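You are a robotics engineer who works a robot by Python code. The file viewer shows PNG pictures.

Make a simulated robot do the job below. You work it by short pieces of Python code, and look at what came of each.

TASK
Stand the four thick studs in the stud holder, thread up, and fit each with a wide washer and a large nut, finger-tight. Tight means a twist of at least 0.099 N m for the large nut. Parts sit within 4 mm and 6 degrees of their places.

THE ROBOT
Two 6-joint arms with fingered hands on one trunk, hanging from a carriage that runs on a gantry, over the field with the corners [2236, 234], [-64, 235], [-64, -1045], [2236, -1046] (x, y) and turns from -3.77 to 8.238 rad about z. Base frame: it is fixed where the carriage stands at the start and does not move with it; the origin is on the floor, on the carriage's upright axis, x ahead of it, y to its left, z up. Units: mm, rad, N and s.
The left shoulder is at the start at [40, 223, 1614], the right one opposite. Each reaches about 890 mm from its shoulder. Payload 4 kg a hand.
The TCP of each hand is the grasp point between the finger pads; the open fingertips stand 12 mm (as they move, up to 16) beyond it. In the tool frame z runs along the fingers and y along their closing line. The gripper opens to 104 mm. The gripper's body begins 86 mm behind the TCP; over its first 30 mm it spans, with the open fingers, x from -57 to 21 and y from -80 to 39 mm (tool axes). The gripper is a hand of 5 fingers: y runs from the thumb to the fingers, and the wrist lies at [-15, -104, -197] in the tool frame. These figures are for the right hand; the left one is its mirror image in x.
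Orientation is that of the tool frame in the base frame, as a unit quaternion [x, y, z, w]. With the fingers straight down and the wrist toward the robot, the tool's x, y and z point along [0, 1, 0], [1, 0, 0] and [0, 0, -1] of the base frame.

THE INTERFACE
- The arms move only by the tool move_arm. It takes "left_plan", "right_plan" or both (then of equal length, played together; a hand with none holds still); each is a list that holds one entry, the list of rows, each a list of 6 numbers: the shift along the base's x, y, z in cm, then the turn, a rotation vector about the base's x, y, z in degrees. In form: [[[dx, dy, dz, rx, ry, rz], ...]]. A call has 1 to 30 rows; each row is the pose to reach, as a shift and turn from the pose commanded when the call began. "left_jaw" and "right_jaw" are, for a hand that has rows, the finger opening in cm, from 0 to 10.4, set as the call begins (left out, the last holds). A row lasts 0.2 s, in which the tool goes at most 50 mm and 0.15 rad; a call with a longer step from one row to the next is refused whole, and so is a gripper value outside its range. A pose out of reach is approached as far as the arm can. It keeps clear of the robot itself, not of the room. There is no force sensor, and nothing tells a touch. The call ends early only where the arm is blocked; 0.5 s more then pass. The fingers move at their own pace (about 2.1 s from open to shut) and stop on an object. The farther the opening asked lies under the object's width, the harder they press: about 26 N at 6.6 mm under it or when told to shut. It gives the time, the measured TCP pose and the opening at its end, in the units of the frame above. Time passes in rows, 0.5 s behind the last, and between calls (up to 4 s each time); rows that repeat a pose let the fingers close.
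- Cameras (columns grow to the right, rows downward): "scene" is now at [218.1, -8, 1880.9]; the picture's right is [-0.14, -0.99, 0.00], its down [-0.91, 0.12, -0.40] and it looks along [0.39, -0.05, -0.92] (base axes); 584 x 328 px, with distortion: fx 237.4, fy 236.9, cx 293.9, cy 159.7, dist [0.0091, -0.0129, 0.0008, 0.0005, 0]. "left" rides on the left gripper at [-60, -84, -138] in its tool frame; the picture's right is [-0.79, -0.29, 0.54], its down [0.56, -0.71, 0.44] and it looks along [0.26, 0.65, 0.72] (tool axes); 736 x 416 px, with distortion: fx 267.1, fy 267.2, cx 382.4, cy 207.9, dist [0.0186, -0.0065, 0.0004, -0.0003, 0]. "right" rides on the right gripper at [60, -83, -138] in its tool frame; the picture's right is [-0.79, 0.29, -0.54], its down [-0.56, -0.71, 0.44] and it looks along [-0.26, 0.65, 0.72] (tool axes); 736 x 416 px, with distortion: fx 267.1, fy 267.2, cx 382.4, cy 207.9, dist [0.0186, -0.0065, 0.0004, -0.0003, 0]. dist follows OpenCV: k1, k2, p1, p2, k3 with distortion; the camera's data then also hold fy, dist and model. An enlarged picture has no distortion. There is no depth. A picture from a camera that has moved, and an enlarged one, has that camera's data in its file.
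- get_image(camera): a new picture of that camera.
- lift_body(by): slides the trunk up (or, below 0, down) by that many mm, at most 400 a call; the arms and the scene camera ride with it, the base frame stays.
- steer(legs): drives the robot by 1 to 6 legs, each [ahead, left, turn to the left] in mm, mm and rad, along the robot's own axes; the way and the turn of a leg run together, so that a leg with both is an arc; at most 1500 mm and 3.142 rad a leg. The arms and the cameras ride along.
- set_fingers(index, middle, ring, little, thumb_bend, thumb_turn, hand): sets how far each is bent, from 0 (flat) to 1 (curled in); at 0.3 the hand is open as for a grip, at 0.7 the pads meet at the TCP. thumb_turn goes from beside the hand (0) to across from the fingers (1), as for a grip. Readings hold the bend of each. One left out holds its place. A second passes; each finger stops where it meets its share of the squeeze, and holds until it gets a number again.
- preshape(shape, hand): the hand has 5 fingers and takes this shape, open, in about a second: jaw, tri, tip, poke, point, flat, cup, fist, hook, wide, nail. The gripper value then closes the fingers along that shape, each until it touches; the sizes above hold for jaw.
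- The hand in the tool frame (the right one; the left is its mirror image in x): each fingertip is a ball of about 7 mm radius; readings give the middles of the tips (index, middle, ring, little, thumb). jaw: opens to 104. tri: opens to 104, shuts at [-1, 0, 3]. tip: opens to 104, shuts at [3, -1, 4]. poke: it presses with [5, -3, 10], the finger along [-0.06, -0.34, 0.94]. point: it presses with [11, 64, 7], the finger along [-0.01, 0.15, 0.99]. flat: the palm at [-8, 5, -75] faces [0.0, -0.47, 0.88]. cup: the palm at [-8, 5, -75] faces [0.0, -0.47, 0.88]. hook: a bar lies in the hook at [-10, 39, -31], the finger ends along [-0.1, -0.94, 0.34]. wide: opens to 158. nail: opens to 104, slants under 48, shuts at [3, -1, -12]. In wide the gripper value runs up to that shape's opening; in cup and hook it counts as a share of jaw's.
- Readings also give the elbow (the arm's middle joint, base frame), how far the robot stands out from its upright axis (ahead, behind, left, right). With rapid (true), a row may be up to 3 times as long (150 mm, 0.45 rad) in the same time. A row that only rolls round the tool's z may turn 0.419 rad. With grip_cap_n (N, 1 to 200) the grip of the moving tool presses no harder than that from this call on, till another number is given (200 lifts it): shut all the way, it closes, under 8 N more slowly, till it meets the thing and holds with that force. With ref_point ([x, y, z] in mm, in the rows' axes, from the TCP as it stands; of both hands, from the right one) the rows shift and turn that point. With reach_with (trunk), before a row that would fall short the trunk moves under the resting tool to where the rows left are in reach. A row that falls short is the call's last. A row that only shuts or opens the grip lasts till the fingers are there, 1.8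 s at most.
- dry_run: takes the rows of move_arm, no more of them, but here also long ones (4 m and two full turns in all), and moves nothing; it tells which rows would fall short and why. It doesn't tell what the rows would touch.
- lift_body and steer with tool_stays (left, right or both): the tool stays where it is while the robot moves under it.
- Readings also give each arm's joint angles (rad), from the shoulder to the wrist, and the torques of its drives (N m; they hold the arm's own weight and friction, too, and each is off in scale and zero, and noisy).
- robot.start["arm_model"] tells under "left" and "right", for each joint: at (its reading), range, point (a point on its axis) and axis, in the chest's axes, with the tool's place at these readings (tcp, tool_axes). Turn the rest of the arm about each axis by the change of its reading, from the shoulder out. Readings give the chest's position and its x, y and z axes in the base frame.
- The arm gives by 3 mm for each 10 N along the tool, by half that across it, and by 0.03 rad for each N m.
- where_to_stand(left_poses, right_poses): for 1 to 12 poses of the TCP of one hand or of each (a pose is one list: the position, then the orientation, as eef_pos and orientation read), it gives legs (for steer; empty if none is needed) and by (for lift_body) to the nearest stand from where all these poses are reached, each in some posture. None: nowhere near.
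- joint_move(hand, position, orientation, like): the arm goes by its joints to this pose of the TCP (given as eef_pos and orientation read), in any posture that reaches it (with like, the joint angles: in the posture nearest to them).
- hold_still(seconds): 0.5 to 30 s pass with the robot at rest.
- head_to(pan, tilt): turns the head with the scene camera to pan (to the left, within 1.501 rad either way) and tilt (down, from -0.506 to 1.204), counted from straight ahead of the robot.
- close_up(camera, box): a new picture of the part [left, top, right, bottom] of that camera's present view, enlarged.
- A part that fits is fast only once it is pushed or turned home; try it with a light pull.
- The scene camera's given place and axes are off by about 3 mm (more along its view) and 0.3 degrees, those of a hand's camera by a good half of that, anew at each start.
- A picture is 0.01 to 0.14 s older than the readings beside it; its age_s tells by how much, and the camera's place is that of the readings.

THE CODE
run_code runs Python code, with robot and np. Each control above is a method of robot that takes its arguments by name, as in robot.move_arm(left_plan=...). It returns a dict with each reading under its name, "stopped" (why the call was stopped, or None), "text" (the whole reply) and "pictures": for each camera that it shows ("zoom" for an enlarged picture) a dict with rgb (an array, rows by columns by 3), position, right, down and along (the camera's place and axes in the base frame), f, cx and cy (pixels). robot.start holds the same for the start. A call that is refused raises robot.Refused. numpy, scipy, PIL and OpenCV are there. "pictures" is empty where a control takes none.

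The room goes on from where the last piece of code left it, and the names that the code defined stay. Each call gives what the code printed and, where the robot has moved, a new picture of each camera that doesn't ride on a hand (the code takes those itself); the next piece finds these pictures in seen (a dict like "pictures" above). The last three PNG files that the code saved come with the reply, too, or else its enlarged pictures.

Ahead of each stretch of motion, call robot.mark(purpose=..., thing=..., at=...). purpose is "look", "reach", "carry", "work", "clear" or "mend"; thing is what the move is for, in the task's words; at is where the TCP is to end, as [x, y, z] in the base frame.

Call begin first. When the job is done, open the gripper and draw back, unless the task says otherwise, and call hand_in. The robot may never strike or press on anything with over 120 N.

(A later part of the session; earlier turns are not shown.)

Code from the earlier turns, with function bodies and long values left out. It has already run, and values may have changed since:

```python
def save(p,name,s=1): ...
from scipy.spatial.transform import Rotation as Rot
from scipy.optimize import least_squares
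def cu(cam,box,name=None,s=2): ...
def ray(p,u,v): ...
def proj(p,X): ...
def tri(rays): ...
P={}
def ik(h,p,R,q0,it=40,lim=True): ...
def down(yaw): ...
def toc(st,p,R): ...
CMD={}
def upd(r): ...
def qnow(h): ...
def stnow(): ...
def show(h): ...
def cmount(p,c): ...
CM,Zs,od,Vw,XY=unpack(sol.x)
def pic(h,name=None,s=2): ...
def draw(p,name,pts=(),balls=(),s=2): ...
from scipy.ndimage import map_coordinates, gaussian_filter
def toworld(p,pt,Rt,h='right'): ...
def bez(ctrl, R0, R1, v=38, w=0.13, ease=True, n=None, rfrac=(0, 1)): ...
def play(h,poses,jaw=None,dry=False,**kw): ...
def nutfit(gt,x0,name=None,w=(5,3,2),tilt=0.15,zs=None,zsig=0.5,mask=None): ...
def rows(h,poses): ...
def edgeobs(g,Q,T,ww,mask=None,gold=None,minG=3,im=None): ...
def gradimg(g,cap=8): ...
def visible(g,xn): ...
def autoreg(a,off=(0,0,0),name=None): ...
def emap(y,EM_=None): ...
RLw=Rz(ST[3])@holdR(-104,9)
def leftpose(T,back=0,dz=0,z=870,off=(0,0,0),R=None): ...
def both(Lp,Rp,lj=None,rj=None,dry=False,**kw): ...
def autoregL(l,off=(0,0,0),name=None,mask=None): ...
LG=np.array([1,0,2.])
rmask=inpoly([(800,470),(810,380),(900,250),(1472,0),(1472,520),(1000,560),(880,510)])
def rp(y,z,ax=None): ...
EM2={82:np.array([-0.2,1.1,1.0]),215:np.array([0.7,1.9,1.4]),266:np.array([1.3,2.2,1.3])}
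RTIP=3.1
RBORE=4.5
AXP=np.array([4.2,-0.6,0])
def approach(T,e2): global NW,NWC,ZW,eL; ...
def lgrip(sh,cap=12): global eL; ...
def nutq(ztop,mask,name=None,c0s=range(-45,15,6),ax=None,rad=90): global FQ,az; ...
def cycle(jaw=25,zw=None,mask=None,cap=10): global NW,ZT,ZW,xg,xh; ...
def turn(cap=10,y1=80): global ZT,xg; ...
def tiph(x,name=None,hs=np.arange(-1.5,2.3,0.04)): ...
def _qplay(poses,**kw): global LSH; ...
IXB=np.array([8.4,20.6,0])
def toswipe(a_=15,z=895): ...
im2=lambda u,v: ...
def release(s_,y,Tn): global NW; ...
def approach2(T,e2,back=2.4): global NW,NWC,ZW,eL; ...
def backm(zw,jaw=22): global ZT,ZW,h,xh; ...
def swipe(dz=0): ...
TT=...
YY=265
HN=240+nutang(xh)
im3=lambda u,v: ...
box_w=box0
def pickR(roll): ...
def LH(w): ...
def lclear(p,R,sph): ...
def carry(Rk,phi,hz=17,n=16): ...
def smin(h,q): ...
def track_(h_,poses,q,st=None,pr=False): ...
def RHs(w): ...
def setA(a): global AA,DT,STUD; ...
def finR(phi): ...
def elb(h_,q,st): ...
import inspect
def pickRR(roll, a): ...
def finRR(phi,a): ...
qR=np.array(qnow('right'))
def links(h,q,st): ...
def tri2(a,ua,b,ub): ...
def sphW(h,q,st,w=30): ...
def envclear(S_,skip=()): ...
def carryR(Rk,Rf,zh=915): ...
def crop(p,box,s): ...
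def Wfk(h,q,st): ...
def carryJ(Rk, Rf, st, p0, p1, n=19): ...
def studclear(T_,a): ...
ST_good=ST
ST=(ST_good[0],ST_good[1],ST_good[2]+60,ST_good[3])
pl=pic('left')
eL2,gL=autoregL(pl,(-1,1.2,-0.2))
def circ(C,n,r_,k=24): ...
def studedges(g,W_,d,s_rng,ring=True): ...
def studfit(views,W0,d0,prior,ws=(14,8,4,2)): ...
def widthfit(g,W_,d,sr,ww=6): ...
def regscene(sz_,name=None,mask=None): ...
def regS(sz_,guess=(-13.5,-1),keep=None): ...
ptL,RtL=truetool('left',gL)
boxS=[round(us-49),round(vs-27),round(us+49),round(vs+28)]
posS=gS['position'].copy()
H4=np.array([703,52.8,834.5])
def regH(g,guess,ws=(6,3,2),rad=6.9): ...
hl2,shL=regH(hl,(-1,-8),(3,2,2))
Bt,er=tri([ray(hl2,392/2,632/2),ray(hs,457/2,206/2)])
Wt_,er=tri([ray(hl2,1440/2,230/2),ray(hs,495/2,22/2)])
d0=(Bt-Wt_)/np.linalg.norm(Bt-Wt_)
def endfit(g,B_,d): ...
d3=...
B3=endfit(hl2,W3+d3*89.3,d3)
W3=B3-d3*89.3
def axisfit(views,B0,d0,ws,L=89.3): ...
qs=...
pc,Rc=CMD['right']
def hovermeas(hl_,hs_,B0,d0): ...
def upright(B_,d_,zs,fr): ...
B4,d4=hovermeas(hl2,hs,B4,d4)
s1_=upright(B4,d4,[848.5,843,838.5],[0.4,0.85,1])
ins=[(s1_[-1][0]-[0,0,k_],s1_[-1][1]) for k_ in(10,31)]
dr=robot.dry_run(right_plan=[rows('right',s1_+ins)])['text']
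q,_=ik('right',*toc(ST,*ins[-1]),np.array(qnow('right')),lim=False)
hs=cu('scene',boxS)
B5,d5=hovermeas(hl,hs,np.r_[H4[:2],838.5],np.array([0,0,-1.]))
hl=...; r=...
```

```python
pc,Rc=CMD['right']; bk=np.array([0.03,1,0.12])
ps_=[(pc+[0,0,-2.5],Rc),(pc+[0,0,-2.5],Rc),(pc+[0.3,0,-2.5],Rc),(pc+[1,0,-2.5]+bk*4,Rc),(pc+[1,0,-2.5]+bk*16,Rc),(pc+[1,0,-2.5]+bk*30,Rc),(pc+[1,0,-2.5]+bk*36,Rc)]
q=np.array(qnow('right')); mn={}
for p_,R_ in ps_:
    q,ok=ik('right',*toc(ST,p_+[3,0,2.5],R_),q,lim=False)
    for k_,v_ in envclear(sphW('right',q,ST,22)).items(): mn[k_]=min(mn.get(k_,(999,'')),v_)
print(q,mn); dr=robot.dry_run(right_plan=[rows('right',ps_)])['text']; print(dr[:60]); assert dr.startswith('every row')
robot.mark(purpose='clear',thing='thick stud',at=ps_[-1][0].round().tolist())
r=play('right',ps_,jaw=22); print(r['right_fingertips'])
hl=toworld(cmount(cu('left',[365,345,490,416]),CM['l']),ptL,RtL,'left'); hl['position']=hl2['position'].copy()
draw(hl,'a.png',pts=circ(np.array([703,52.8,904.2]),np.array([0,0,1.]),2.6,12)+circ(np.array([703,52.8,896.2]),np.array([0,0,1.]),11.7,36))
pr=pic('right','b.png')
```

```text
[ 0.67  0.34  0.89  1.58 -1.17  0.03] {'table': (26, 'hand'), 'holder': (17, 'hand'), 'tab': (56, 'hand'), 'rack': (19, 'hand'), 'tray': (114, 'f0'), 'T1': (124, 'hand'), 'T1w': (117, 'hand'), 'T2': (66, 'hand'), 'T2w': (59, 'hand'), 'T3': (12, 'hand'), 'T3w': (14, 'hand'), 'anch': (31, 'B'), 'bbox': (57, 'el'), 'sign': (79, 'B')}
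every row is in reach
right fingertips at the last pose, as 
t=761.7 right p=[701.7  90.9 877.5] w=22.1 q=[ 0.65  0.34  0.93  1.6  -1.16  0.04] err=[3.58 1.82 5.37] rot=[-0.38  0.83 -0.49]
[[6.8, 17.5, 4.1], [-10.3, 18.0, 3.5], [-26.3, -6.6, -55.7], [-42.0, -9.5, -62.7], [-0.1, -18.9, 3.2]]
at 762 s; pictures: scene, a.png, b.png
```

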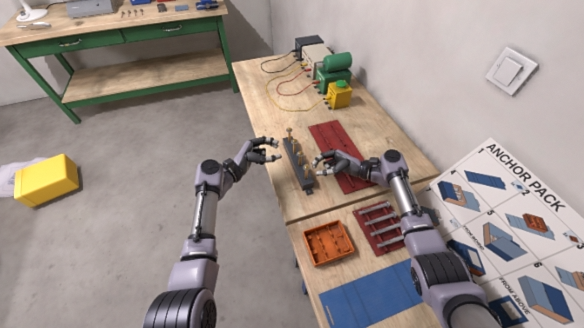

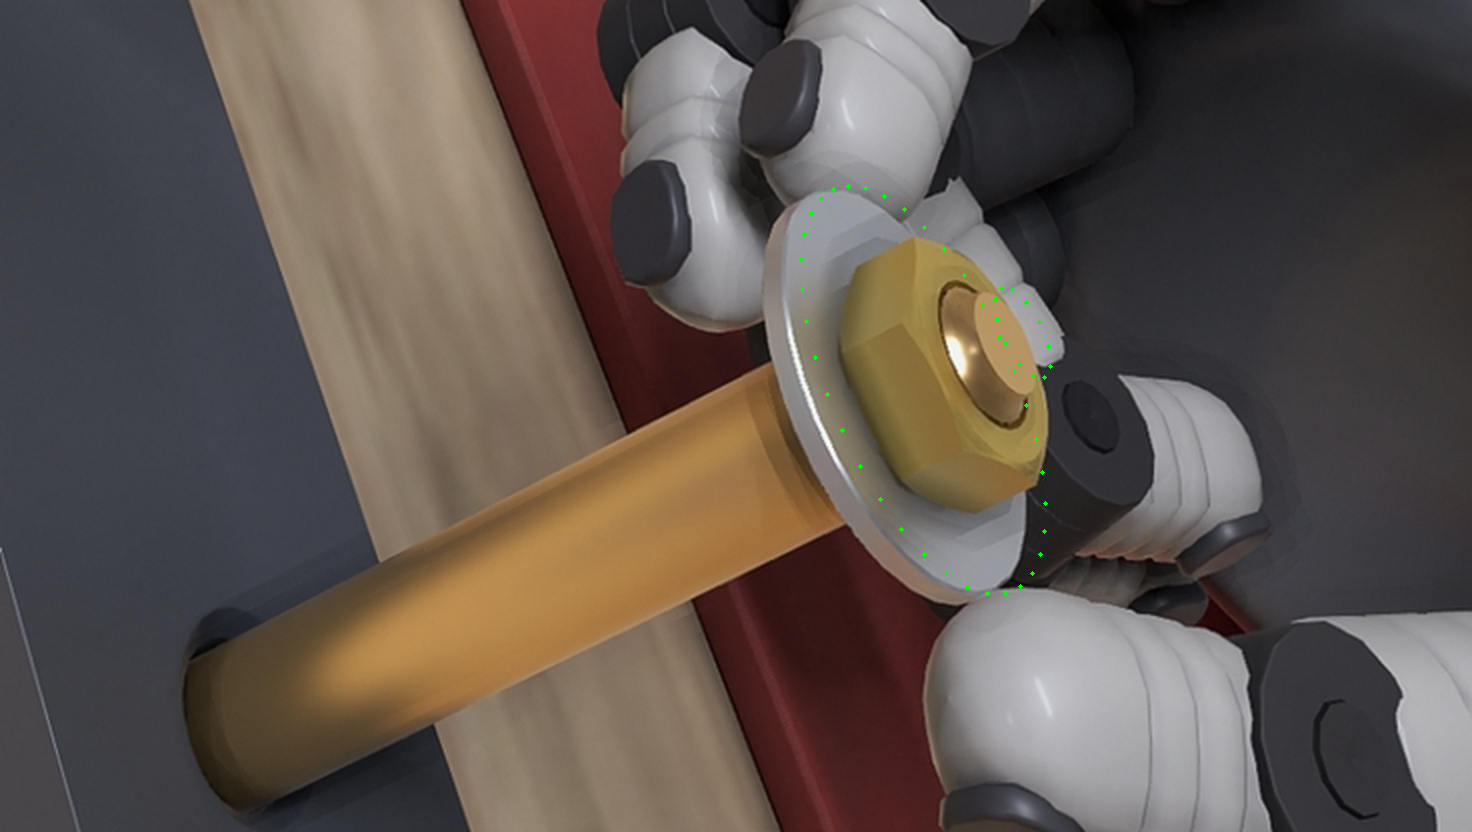

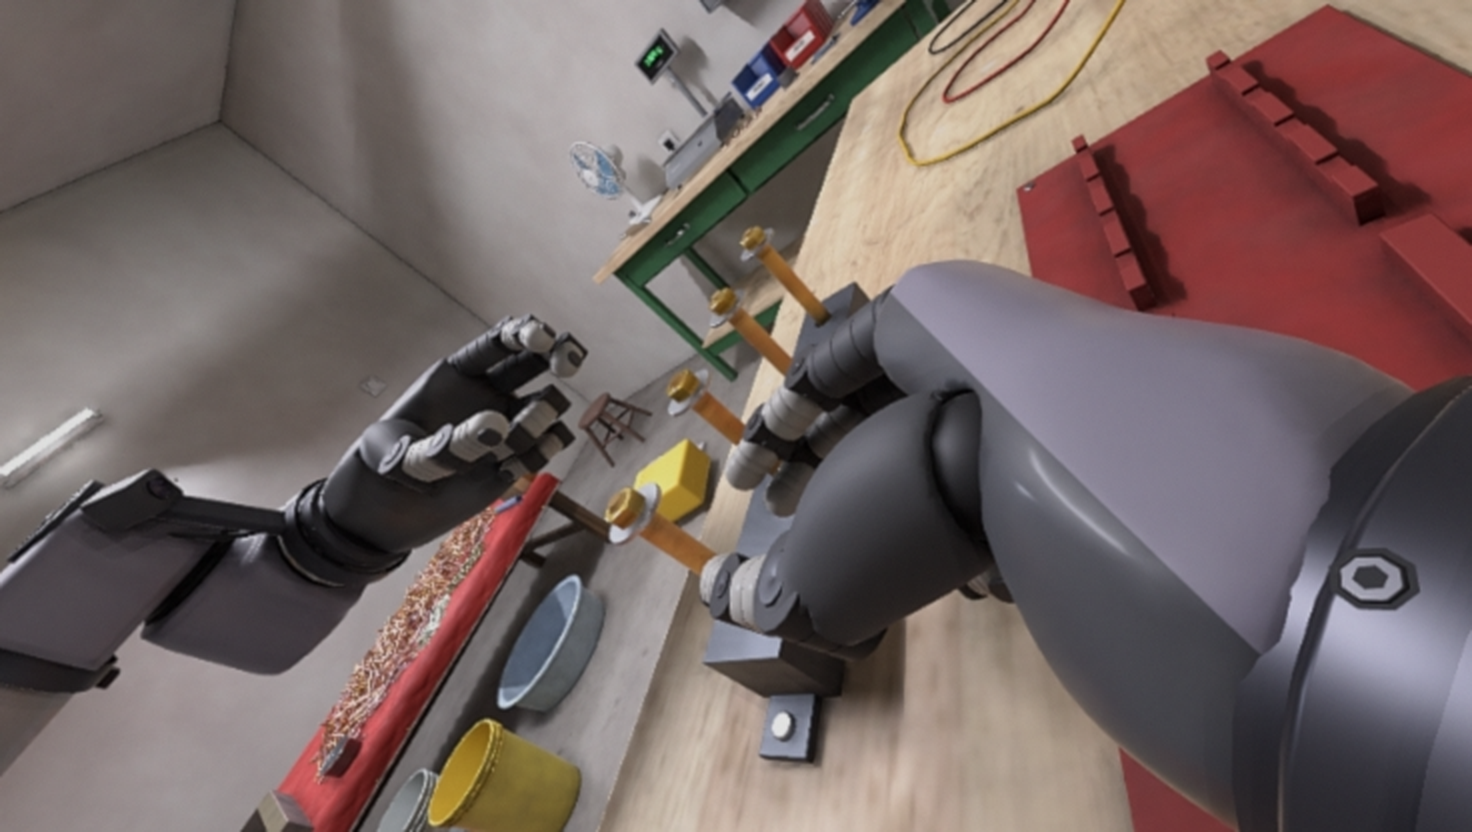

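```python
tR=cmount(cu('right',[290,240,350,274]),CM['r']); save(tR,'a.png',2)
tL=cmount(cu('left',[415,355,480,392]),CM['l']); save(tL,'b.png',2)
import dis
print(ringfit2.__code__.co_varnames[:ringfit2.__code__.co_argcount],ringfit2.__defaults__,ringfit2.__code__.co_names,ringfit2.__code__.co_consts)
print(RTIP,RBORE); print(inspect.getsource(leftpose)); 
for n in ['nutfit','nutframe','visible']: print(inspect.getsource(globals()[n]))
```

```text
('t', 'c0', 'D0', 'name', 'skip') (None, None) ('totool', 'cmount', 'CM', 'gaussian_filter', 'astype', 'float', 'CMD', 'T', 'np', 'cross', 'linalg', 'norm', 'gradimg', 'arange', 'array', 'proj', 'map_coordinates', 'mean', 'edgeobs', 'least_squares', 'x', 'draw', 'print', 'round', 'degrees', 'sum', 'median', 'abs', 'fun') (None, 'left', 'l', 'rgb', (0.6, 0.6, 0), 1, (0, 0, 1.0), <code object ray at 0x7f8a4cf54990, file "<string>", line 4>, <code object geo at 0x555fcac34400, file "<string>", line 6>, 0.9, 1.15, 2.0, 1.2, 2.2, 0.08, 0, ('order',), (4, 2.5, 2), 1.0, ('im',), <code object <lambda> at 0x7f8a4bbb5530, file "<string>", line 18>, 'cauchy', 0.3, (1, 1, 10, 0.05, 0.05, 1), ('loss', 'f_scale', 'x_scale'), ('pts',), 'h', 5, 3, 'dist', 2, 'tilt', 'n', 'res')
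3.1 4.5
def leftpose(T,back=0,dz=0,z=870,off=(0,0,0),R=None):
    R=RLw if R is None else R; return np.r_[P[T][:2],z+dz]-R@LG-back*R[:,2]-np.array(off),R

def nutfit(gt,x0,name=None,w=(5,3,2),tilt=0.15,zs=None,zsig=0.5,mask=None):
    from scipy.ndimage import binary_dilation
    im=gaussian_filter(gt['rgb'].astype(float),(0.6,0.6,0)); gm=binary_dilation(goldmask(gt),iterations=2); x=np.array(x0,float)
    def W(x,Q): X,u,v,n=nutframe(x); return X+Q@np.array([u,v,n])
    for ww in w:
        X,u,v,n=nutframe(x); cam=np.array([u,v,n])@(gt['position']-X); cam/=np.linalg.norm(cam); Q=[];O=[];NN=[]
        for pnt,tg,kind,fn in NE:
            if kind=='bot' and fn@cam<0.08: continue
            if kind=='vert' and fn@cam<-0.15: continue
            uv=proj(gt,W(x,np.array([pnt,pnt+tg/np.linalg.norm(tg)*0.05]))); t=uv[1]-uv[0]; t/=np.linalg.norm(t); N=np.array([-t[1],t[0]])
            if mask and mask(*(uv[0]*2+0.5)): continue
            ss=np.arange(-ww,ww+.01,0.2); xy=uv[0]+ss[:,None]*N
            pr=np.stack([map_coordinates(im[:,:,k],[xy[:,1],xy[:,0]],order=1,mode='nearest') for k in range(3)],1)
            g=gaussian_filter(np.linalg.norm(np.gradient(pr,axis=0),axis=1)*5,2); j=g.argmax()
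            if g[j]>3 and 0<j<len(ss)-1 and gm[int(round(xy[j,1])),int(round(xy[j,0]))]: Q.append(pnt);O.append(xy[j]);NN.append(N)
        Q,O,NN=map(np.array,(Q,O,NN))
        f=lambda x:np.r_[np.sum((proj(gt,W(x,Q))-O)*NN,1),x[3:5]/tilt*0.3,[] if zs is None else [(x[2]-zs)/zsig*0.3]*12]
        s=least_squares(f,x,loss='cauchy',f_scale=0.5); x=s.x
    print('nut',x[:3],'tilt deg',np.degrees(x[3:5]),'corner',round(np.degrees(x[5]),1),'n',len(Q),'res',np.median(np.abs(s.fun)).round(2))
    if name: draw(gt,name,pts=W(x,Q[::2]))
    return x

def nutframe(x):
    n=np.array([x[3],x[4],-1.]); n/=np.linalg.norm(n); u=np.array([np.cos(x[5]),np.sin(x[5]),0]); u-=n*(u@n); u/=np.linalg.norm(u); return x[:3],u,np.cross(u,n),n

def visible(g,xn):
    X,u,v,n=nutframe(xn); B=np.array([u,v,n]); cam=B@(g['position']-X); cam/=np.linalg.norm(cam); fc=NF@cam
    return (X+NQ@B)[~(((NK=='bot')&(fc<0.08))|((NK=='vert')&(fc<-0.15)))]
at 762 s; pictures: a.png, b.png
```

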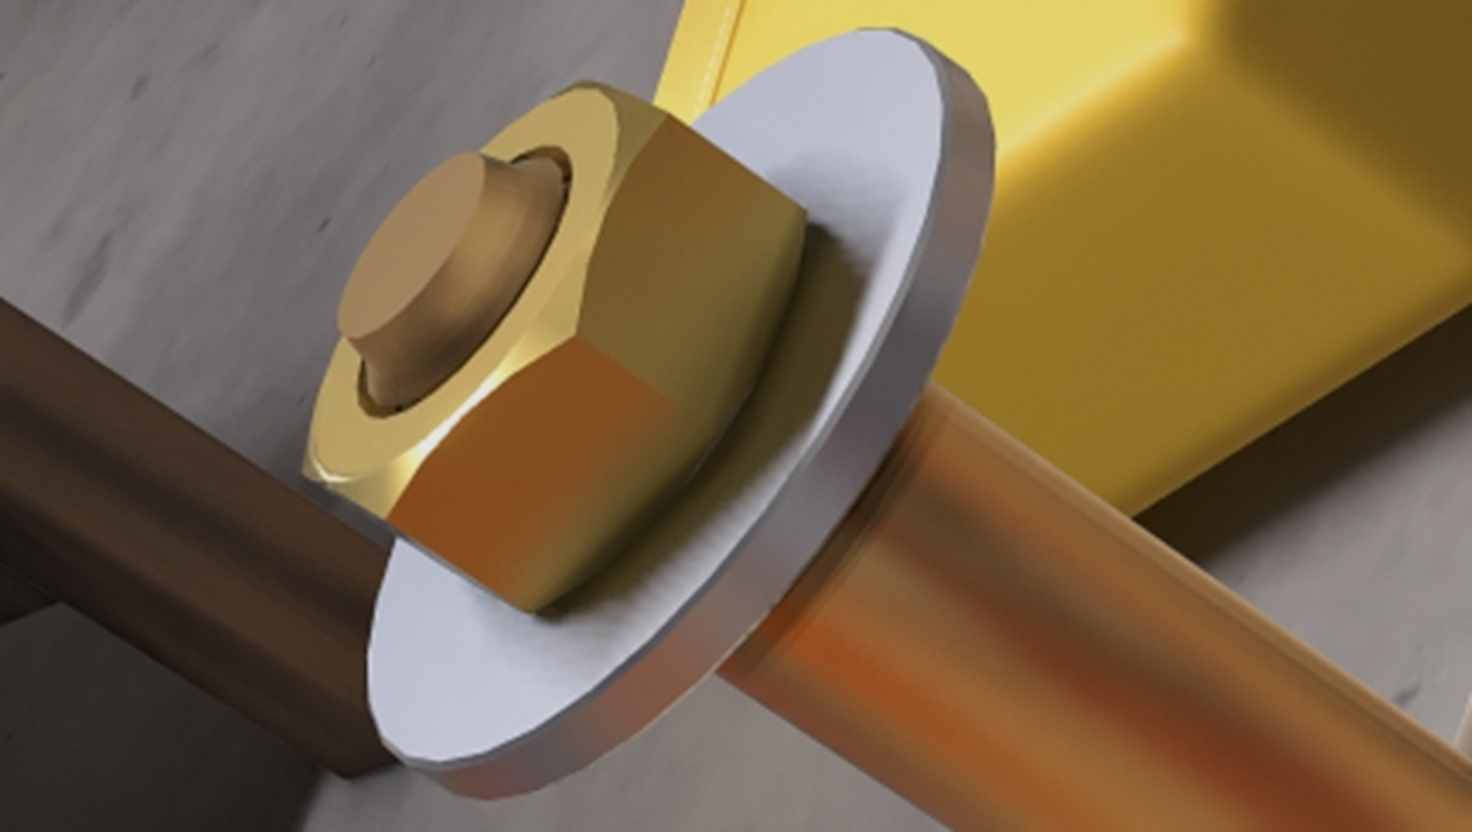

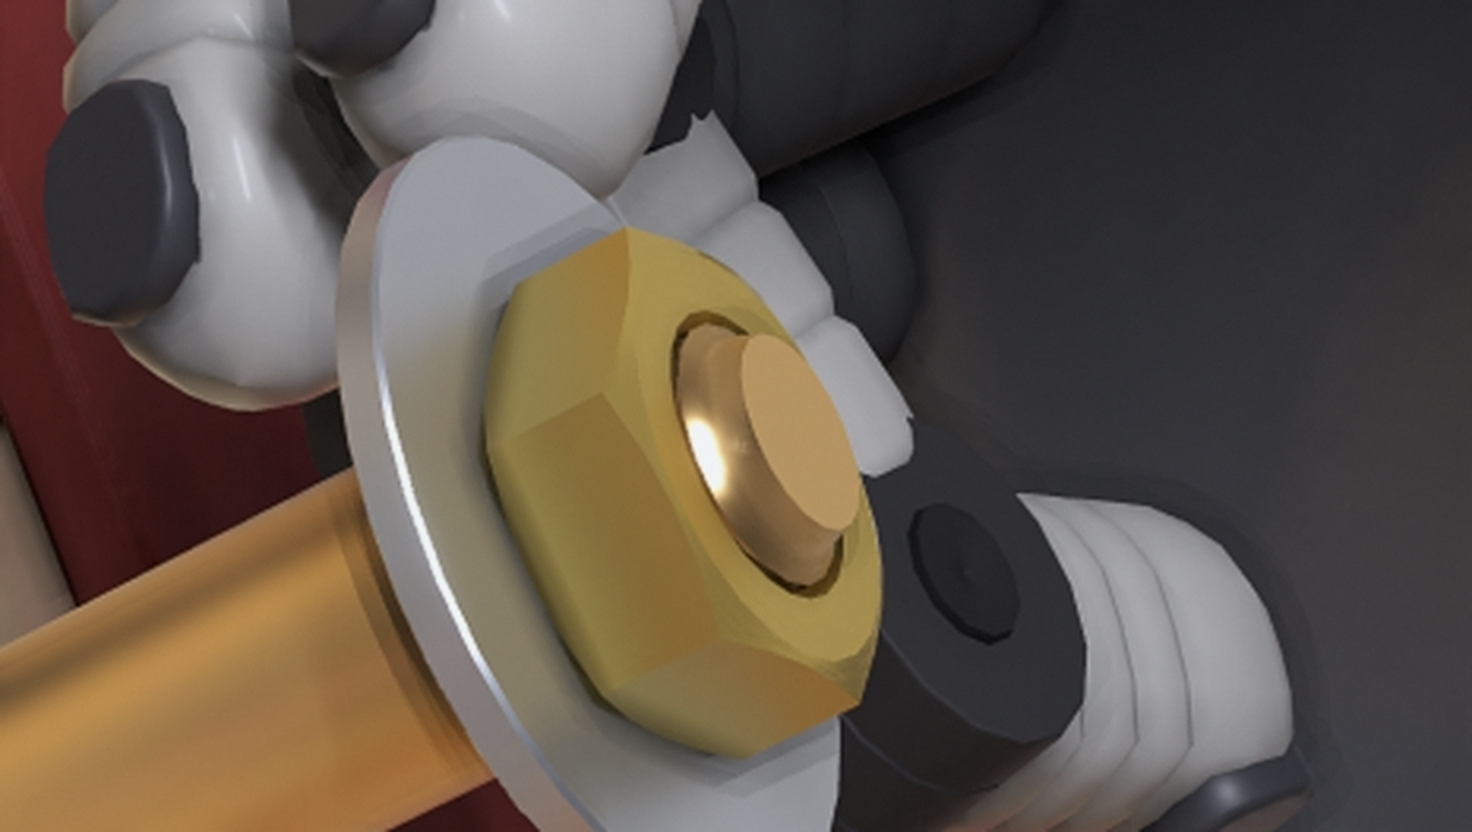

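```python
tLraw=cu('left',[415,355,480,392]); D_=float(np.linalg.norm(np.array([703,52.8,902.3])-gL['position'])); print(D_)
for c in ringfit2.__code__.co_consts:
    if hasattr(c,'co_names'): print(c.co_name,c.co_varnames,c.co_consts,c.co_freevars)
ringfit2(tLraw,(757,453),D_,'a.png')
```

```text
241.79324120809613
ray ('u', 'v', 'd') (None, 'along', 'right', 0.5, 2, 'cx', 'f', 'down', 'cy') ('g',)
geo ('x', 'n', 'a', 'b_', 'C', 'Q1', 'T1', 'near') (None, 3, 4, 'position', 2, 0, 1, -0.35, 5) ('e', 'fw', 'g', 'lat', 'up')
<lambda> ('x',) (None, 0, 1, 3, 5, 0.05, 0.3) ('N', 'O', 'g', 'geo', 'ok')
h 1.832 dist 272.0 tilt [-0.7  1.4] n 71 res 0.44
at 762 s; pictures: a.png
```

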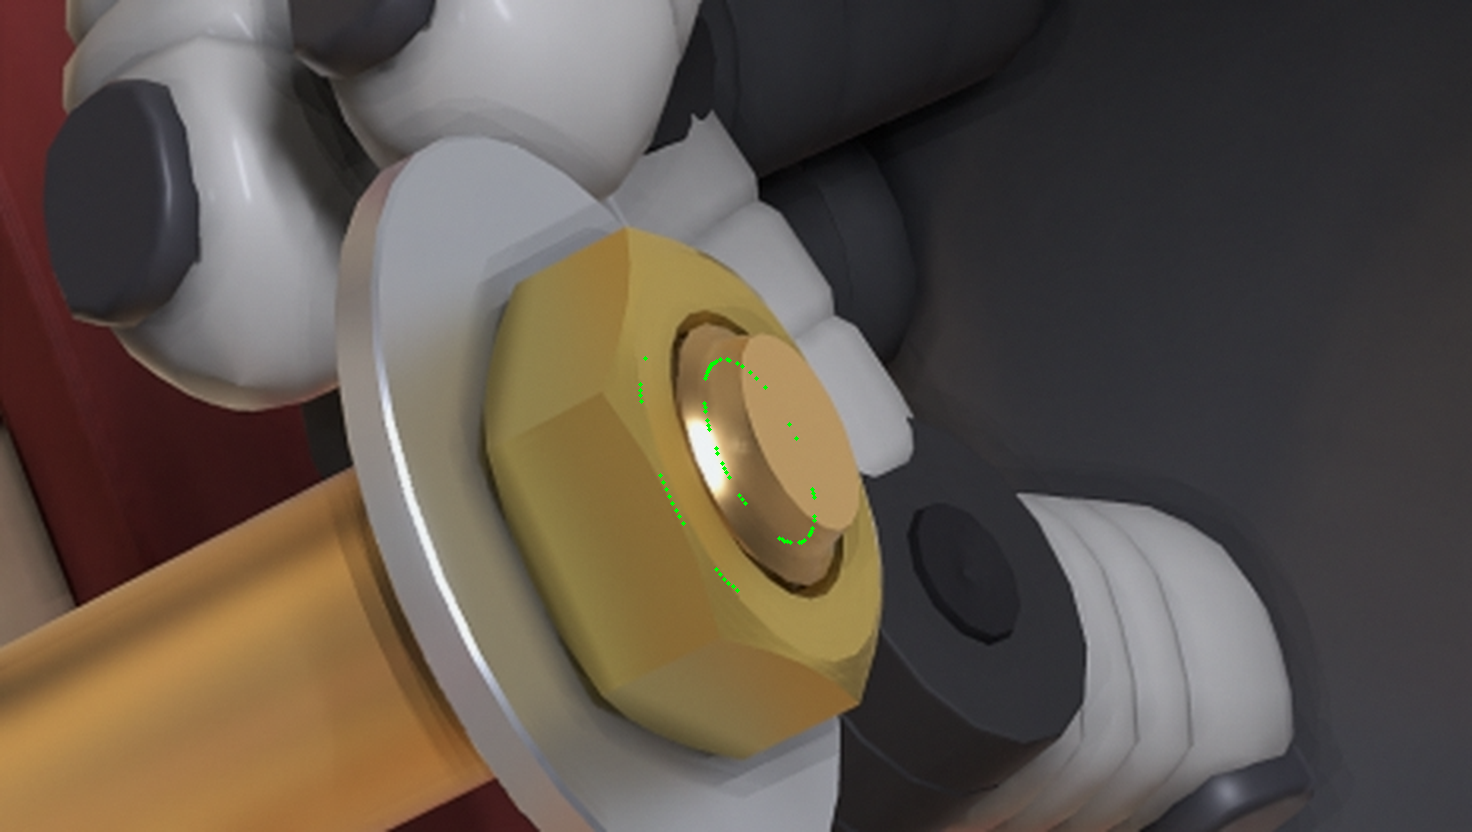

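```python
ringfit2(tLraw,(801,432),D_,'a.png')
def ringW(g,c0,D0,name=None,h0=1.9):
    im=gaussian_filter(g['rgb'].astype(float),(0.6,0.6,0)); o,d=ray(g,(c0[0]-0.5)/2,(c0[1]-0.5)/2); C0=o+d*D0; lat=np.cross(d,[0,0,1.]); lat/=np.linalg.norm(lat); up=np.cross(lat,d); t_=np.arange(0,2*np.pi,np.pi/45)
    def geo(x):
        n=np.array([x[3],x[4],1.]); n/=np.linalg.norm(n); a=lat-n*(lat@n); a/=np.linalg.norm(a); b_=np.cross(n,a); Rg=np.cos(t_)[:,None]*a+np.sin(t_)[:,None]*b_; Tg=-np.sin(t_)[:,None]*a+np.cos(t_)[:,None]*b_
        near=np.sin(t_)<0.35; C=C0+lat*x[0]+up*x[1]
        return np.r_[C+x[2]*RTIP*Rg,C+x[2]*(-x[5]*n+RBORE*Rg[near])],np.r_[Tg,Tg[near]]
    x=np.array([0,0,0.97,0,0,h0])
    for ww in(5,3,2,2):
        ok,O,N=edgeobs(g,*geo(x),ww,None,None,1.0,im=im); s=least_squares(lambda x:np.r_[np.sum((proj(g,geo(x)[0][ok])-O[ok])*N[ok],1),x[3:5]/0.05*0.3],x,loss='cauchy',f_scale=0.3,x_scale=(1,1,.05,.05,.05,1)); x=s.x
    if name: draw(g,name,pts=geo(x)[0][ok])
    print('h',x[5].round(3),'k',x[2].round(3),'tilt',np.degrees(x[3:5]).round(1),'n',ok.sum(),'res',np.median(np.abs(s.fun)).round(2)); return x[5]
pc,Rc=CMD['right']; gt4=toworld(tR,pc+[3,0,2.5],Rc); D4=np.linalg.norm(np.array([703,52.8,904.2])-gt4['position'])
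ringW(gt4,(411,245),D4,'b.png')
t3_=toworld(cmount(cu('right',[312,177,372,211]),CM['r']),pc+[3,0,2.5],Rc); save(t3_,'c.png',2)
```

```text
h 1.995 dist 256.9 tilt [0.  0.3] n 151 res 0.17
h 1.928 k 0.943 tilt [-0.9 -0.6] n 143 res 0.19
at 762 s; pictures: a.png, b.png, c.png
```

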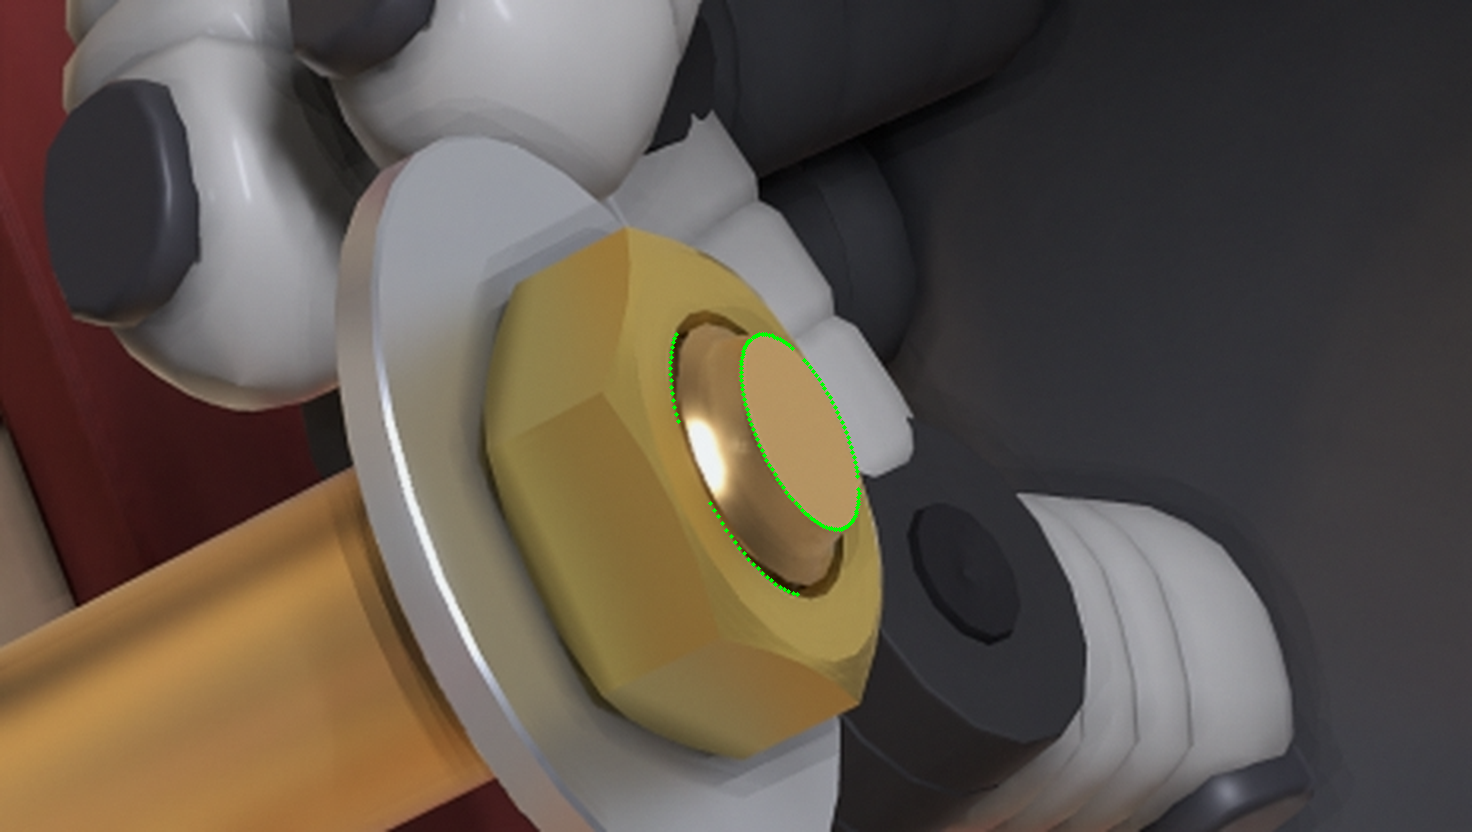

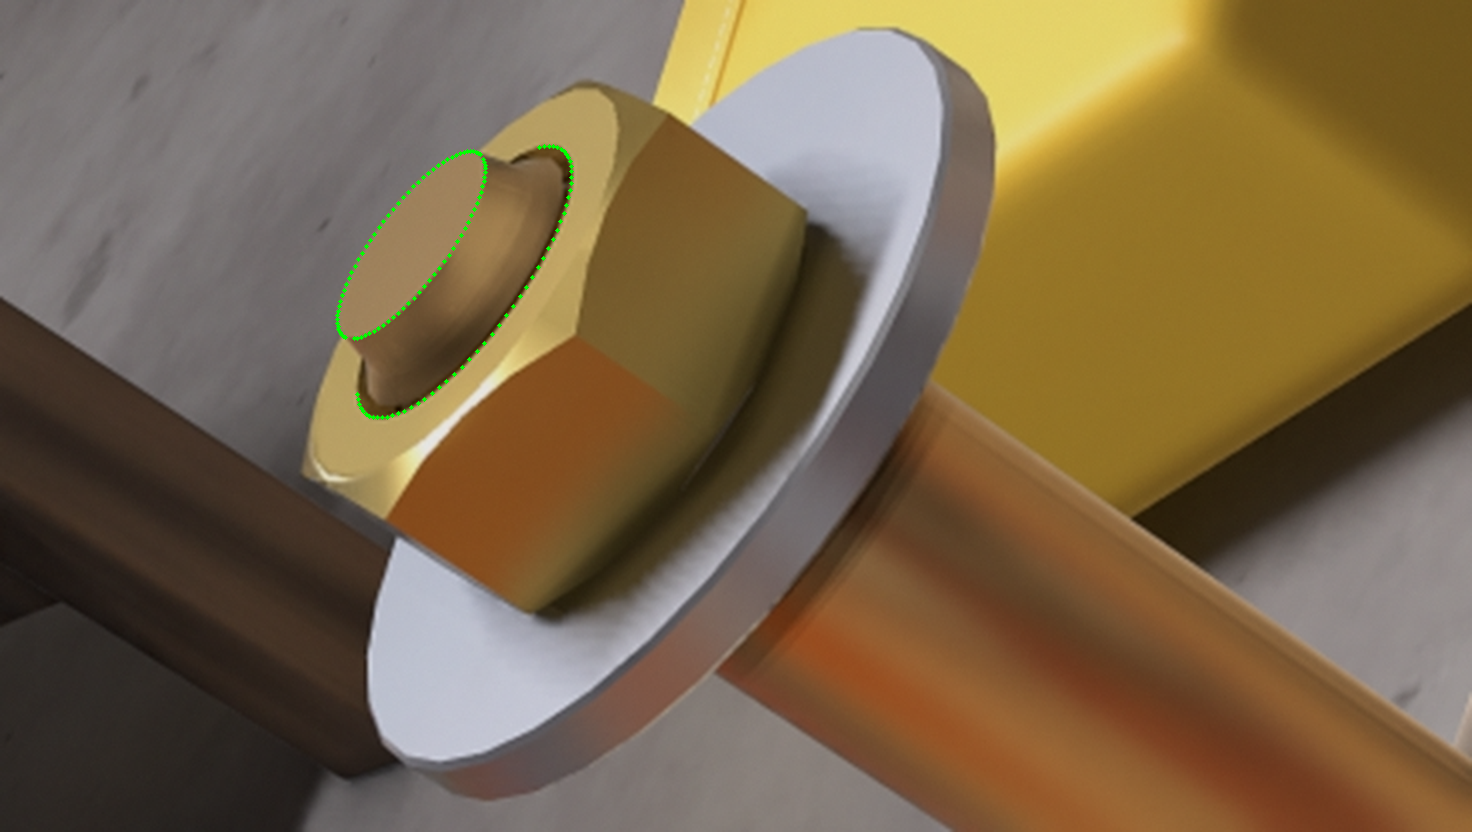

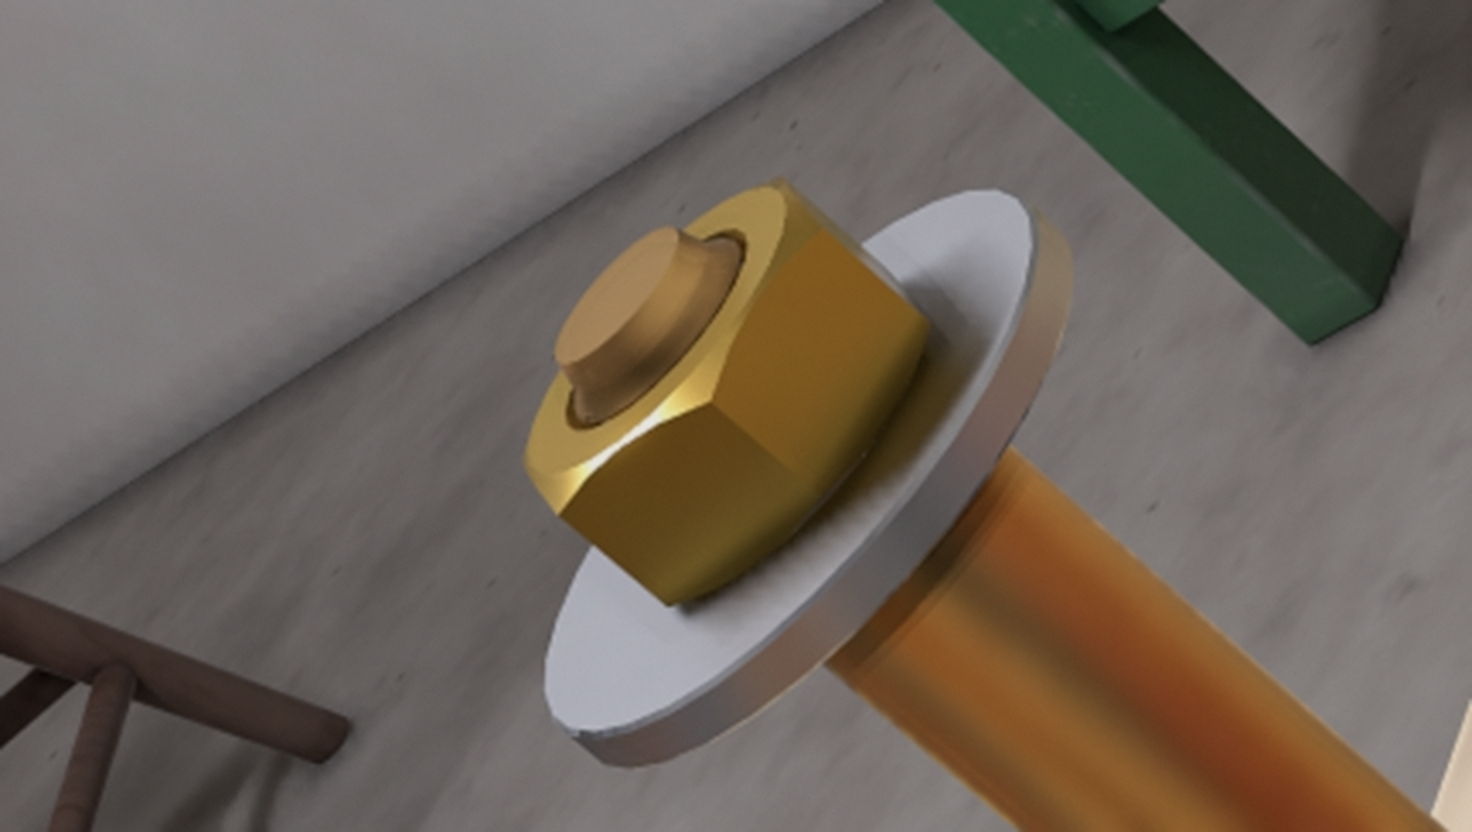

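```python
ringW(t3_,(618,299),np.linalg.norm(np.array([642.7,52.8,904.2])-gt4['position']))
def inframe(g,p_,R_):
    k=dict(g); k['position']=R_.T@(g['position']-p_)
    for n in('right','down','along'): k[n]=R_.T@np.array(g[n])
    return k
Rv=down(260); gv=inframe(gt4,np.array([703,52.8,902.3]),Rv); o,d=ray(gv,465/2,283/2); X0=o+d*(0-o[2])/d[2]; best=[]
for c0_ in range(-45,15,5):
    xs=np.r_[X0,0,0,np.radians(c0_)]; q_=proj(gv,visible(gv,xs)); best.append((map_coordinates(gradimg(gv),[q_[:,1],q_[:,0]],order=1).mean(),c0_))
best.sort(reverse=True); print(best[:4])
xv=nutfit(gv,np.r_[X0,0,0,np.radians(best[0][1])],'a.png',w=(12,6,3,2),tilt=0.04,zs=0,zsig=1.5); print('nutang',(260-np.degrees(xv[5]))%60)
print(AXP,IXB,emap(259,EM2),emap(250,EM2),LG,TT,HN,YY,box_w)
```

```text
h 1.92 k 0.934 tilt [-0.7 -0.4] n 146 res 0.11
[(np.float64(4.9511495802289875), -15), (np.float64(4.621220061555503), -20), (np.float64(4.424492866699302), -10), (np.float64(4.297610093266862), -25)]
nut [-4.01  3.64  0.7 ] tilt deg [-0.68  0.52] corner -15.1 n 173 res 0.19
nutang 35.05557569946018
[ 4.2 -0.6  0. ] [ 8.4 20.6  0. ] [1.22 2.16 1.31] [1.11 2.11 1.33] [1. 0. 2.] T4 270.87515787347365 265 [290, 205, 450, 295]
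at 762 s; pictures: a.png
```

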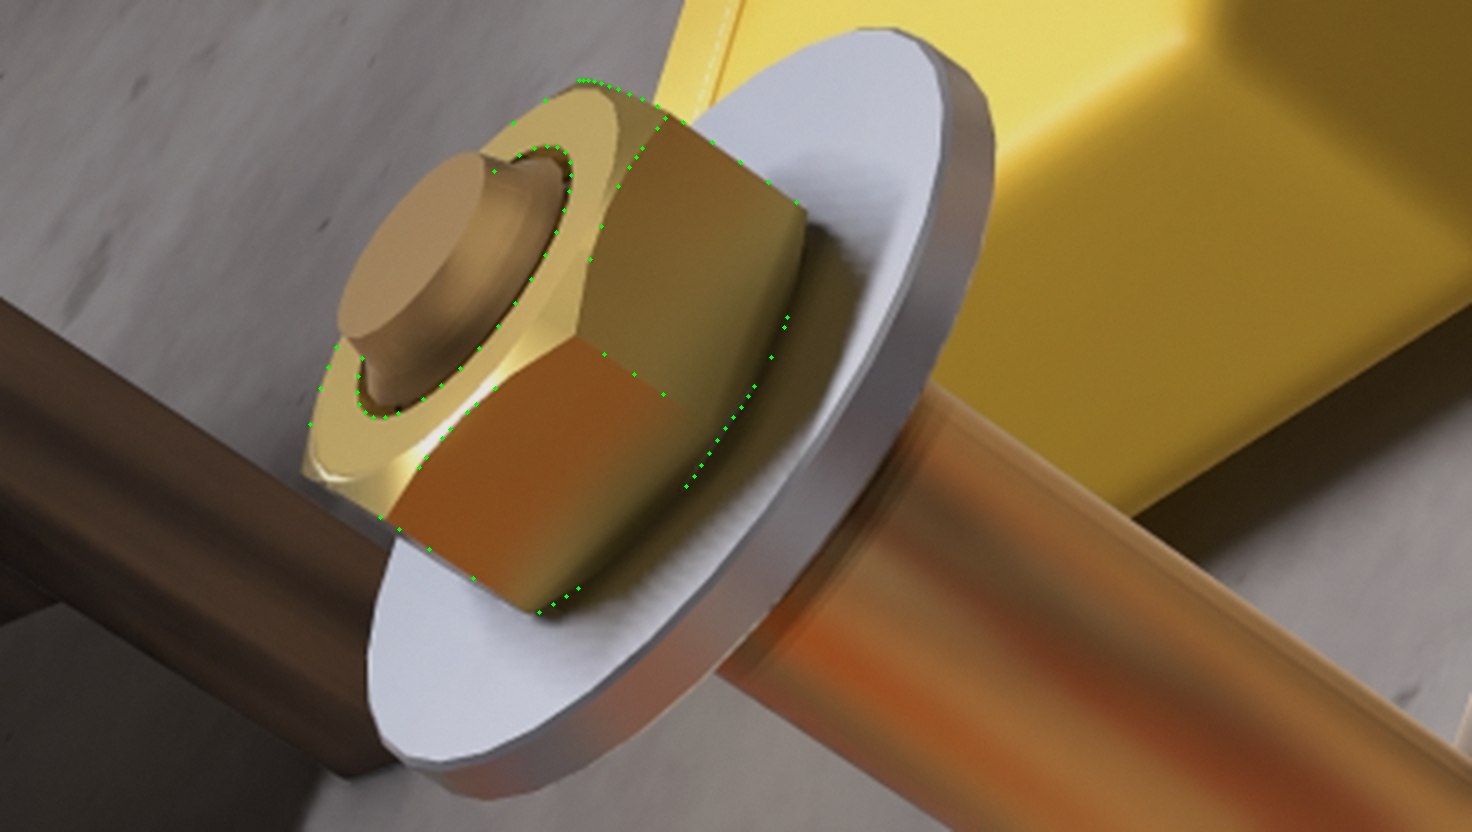

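```python
TT='T4'; NW=P['T4'][:2].copy(); p1,R1=rp(257,930+60); p1=p1-np.array([3,0.5,1.2])
p0,R0=CMD['right']; qa=np.array(qnow('right')); qa,_=ik('right',*toc(ST,p0,R0),qa,lim=False); qb,okb=ik('right',*toc(ST,p1,R1),qR,lim=False); print(qa,qb,okb)
tt=np.linspace(0,1,201); Rs=[Wfk('right',qa+(qb-qa)*t_,ST)[1] for t_ in tt]; Ls=np.r_[0,np.cumsum([np.linalg.norm(Rot.from_matrix(b@a.T).as_rotvec()) for a,b in zip(Rs,Rs[1:])])]
print(np.degrees(Ls[-1]),np.degrees(np.linalg.norm(Rot.from_matrix(R1@R0.T).as_rotvec())))
Rp=bez([p0,p0+[2,8,70],p1+[8,25,0],p1],R0,R1,w=0.14)
pT,_=leftpose('T4',back=2.4,z=869,off=(-1.2,0.2,-0.2)); pL,RL_=CMD['left']; pLr=pT-RLw[:,2]*42+[0,0,60]
Lp=bez([pL,pL+[25,-8,0],pLr],RL_,RLw,n=len(Rp)); print(pLr)
q=qa; ql=np.array(qnow('left')); mn={}
for (p_,R_),(pl_,Rl_) in zip(Rp,Lp):
    q,ok=ik('right',*toc(ST,p_+[3,0,2.5],R_),q,lim=False); ql,ok2=ik('left',*toc(ST,pl_,Rl_),ql,lim=False); S_=sphW('right',q,ST,22); SL=sphW('left',ql,ST,36); CL=np.array([s[0] for s in SL]); rL=np.array([s[1] for s in SL])
    d4_=min(np.hypot(max(0,np.linalg.norm(c[:2]-H4[:2])-12),max(0,c[2]-904))-r_ for c,r_,_ in S_+SL)
    print(p_.round(),q.round(2),ok,ok2,round(smin('right',q),2),'hands',round(min((np.linalg.norm(CL-c,axis=1)-rL-r_).min() for c,r_,_ in S_)),'stud4',round(d4_))
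    for k_,v_ in envclear(S_).items(): mn[k_]=min(mn.get(k_,(999,'')),v_)
print(mn); print(both(Lp,Rp,dry=True))
```

```text
[ 0.69  0.33  0.85  1.59 -1.17  0.  ] [ 1.1   0.04  0.96  0.69 -1.87 -1.16] True
107.74258052574122 107.47203915865234
[690.58   9.02 937.45]
[698.  90. 877.] [ 0.7   0.34  0.87  1.57 -1.21 -0.02] True True 0.17 hands 113 stud4 18
[699.  90. 886.] [ 0.77  0.34  0.81  1.53 -1.28 -0.13] True True 0.15 hands 108 stud4 17
[699.  91. 896.] [ 0.83  0.33  0.76  1.48 -1.36 -0.23] True True 0.13 hands 103 stud4 15
[699.  91. 905.] [ 0.89  0.32  0.72  1.43 -1.42 -0.33] True True 0.12 hands 97 stud4 15
[699.  90. 915.] [ 0.95  0.31  0.69  1.37 -1.48 -0.42] True True 0.11 hands 91 stud4 19
[700.  89. 925.] [ 0.99  0.3   0.67  1.31 -1.53 -0.51] True True 0.11 hands 84 stud4 23
[700.  88. 934.] [ 1.03  0.28  0.68  1.24 -1.58 -0.59] True True 0.11 hands 76 stud4 28
[700.  86. 943.] [ 1.05  0.26  0.7   1.18 -1.63 -0.66] True True 0.12 hands 69 stud4 35
[700.  83. 953.] [ 1.07  0.23  0.74  1.11 -1.68 -0.73] True True 0.13 hands 63 stud4 43
[700.  80. 961.] [ 1.08  0.21  0.78  1.04 -1.73 -0.79] True True 0.15 hands 57 stud4 51
[700.  76. 970.] [ 1.09  0.18  0.83  0.98 -1.77 -0.86] True True 0.17 hands 51 stud4 52
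[699.  70. 978.] [ 1.09  0.14  0.89  0.9  -1.82 -0.94] True True 0.19 hands 47 stud4 49
[698.  63. 984.] [ 1.09  0.1   0.93  0.82 -1.85 -1.01] True True 0.21 hands 42 stud4 44
[696.  54. 987.] [ 1.09  0.06  0.98  0.73 -1.88 -1.1 ] True True 0.24 hands 37 stud4 39
[695.  51. 987.] [ 1.09  0.04  0.99  0.7  -1.89 -1.14] True True 0.24 hands 34 stud4 37
{'table': (38, 'hand'), 'holder': (30, 'hand'), 'tab': (67, 'hand'), 'rack': (26, 'hand'), 'tray': (130, 'hand'), 'T1': (129, 'hand'), 'T1w': (122, 'hand'), 'T2': (78, 'hand'), 'T2w': (70, 'hand'), 'T3': (33, 'hand'), 'T3w': (25, 'hand'), 'anch': (45, 'B'), 'bbox': (81, 'e4'), 'sign': (83, 'B')}
every row is in reach
at 762 s; pictures: scene
```

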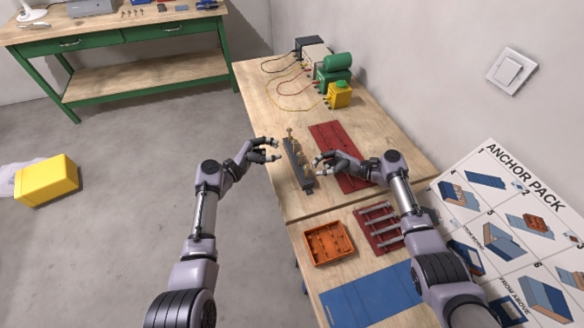

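```python
robot.mark(purpose='reach',thing='large nut and its thick stud',at=(p1-[0,0,60]).round().tolist())
r=both(Lp,Rp,lj=30)
assert not r.get('short')
r=upd(robot.preshape(shape='nail',hand='right'))
r=upd(robot.lift_body(by=-60)); ST=ST_good; print(stnow())
for h in('left','right'): CMD[h]=(CMD[h][0]-[0,0,60],CMD[h][1]); show(h)
pr=pic('right'); e_,gR=autoreg(pr,(4,2.5,2.5),'a.png')
pl=pic('left'); e2,gL=autoregL(pl,(-1,1.2,-0.2),'b.png',rmask)
```

```text
t=765.3 left p=[690.    9.7 936.1] w=30.2 q=[ 0.85 -0.28  0.73  1.21 -0.97  0.04] err=[-0.58  0.68 -1.35] rot=[-0.03 -0.24  0.27]
t=765.3 right p=[699.4  51.9 991.4] w=22.1 q=[ 1.1   0.04  0.98  0.71 -1.9  -1.15] err=[4.87 1.36 3.92] rot=[-0.27 -0.32  0.48]
(1349.0, -173.6, 1169.5, np.float64(176.72673375890233))
t=767.8 left p=[688.7  10.7 877.3] w=30.2 q=[ 0.86 -0.28  0.72  1.22 -0.96  0.03] err=[-1.88  1.68 -0.15] rot=[-0.13 -0.11  0.27]
t=767.8 right p=[697.8  51.2 932.9] w=93.4 q=[ 1.1   0.04  0.98  0.71 -1.9  -1.15] err=[3.27 0.66 5.42] rot=[-0.25 -0.2   0.37]
Traceback (most recent call last):
  File "code461", line 7, in <module>
    pr=pic('right'); e_,gR=autoreg(pr,(4,2.5,2.5),'a.png')
                           ~~~~~~~^^^^^^^^^^^^^^^^^^^^^^^^
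  File "code174", line 18, in autoreg
    front=((EQ-g['position'])@g['along']>40)&~occluded(g,EQ); uv=proj(g,EQ); d=(EQ-g['position']); front&=(d@g['along']/np.linalg.norm(d,axis=1)>0.5)&(uv.min(1)>8)&(uv[:,0]<728)&(uv[:,1]<408)
                                              ~~~~~~~~^^^^^^
  File "code256", line 6, in occluded
    for c_,r_ in LS:
        ^^^^^
ValueError: too many values to unpack (expected 2)
at 769 s; pictures: scene
```

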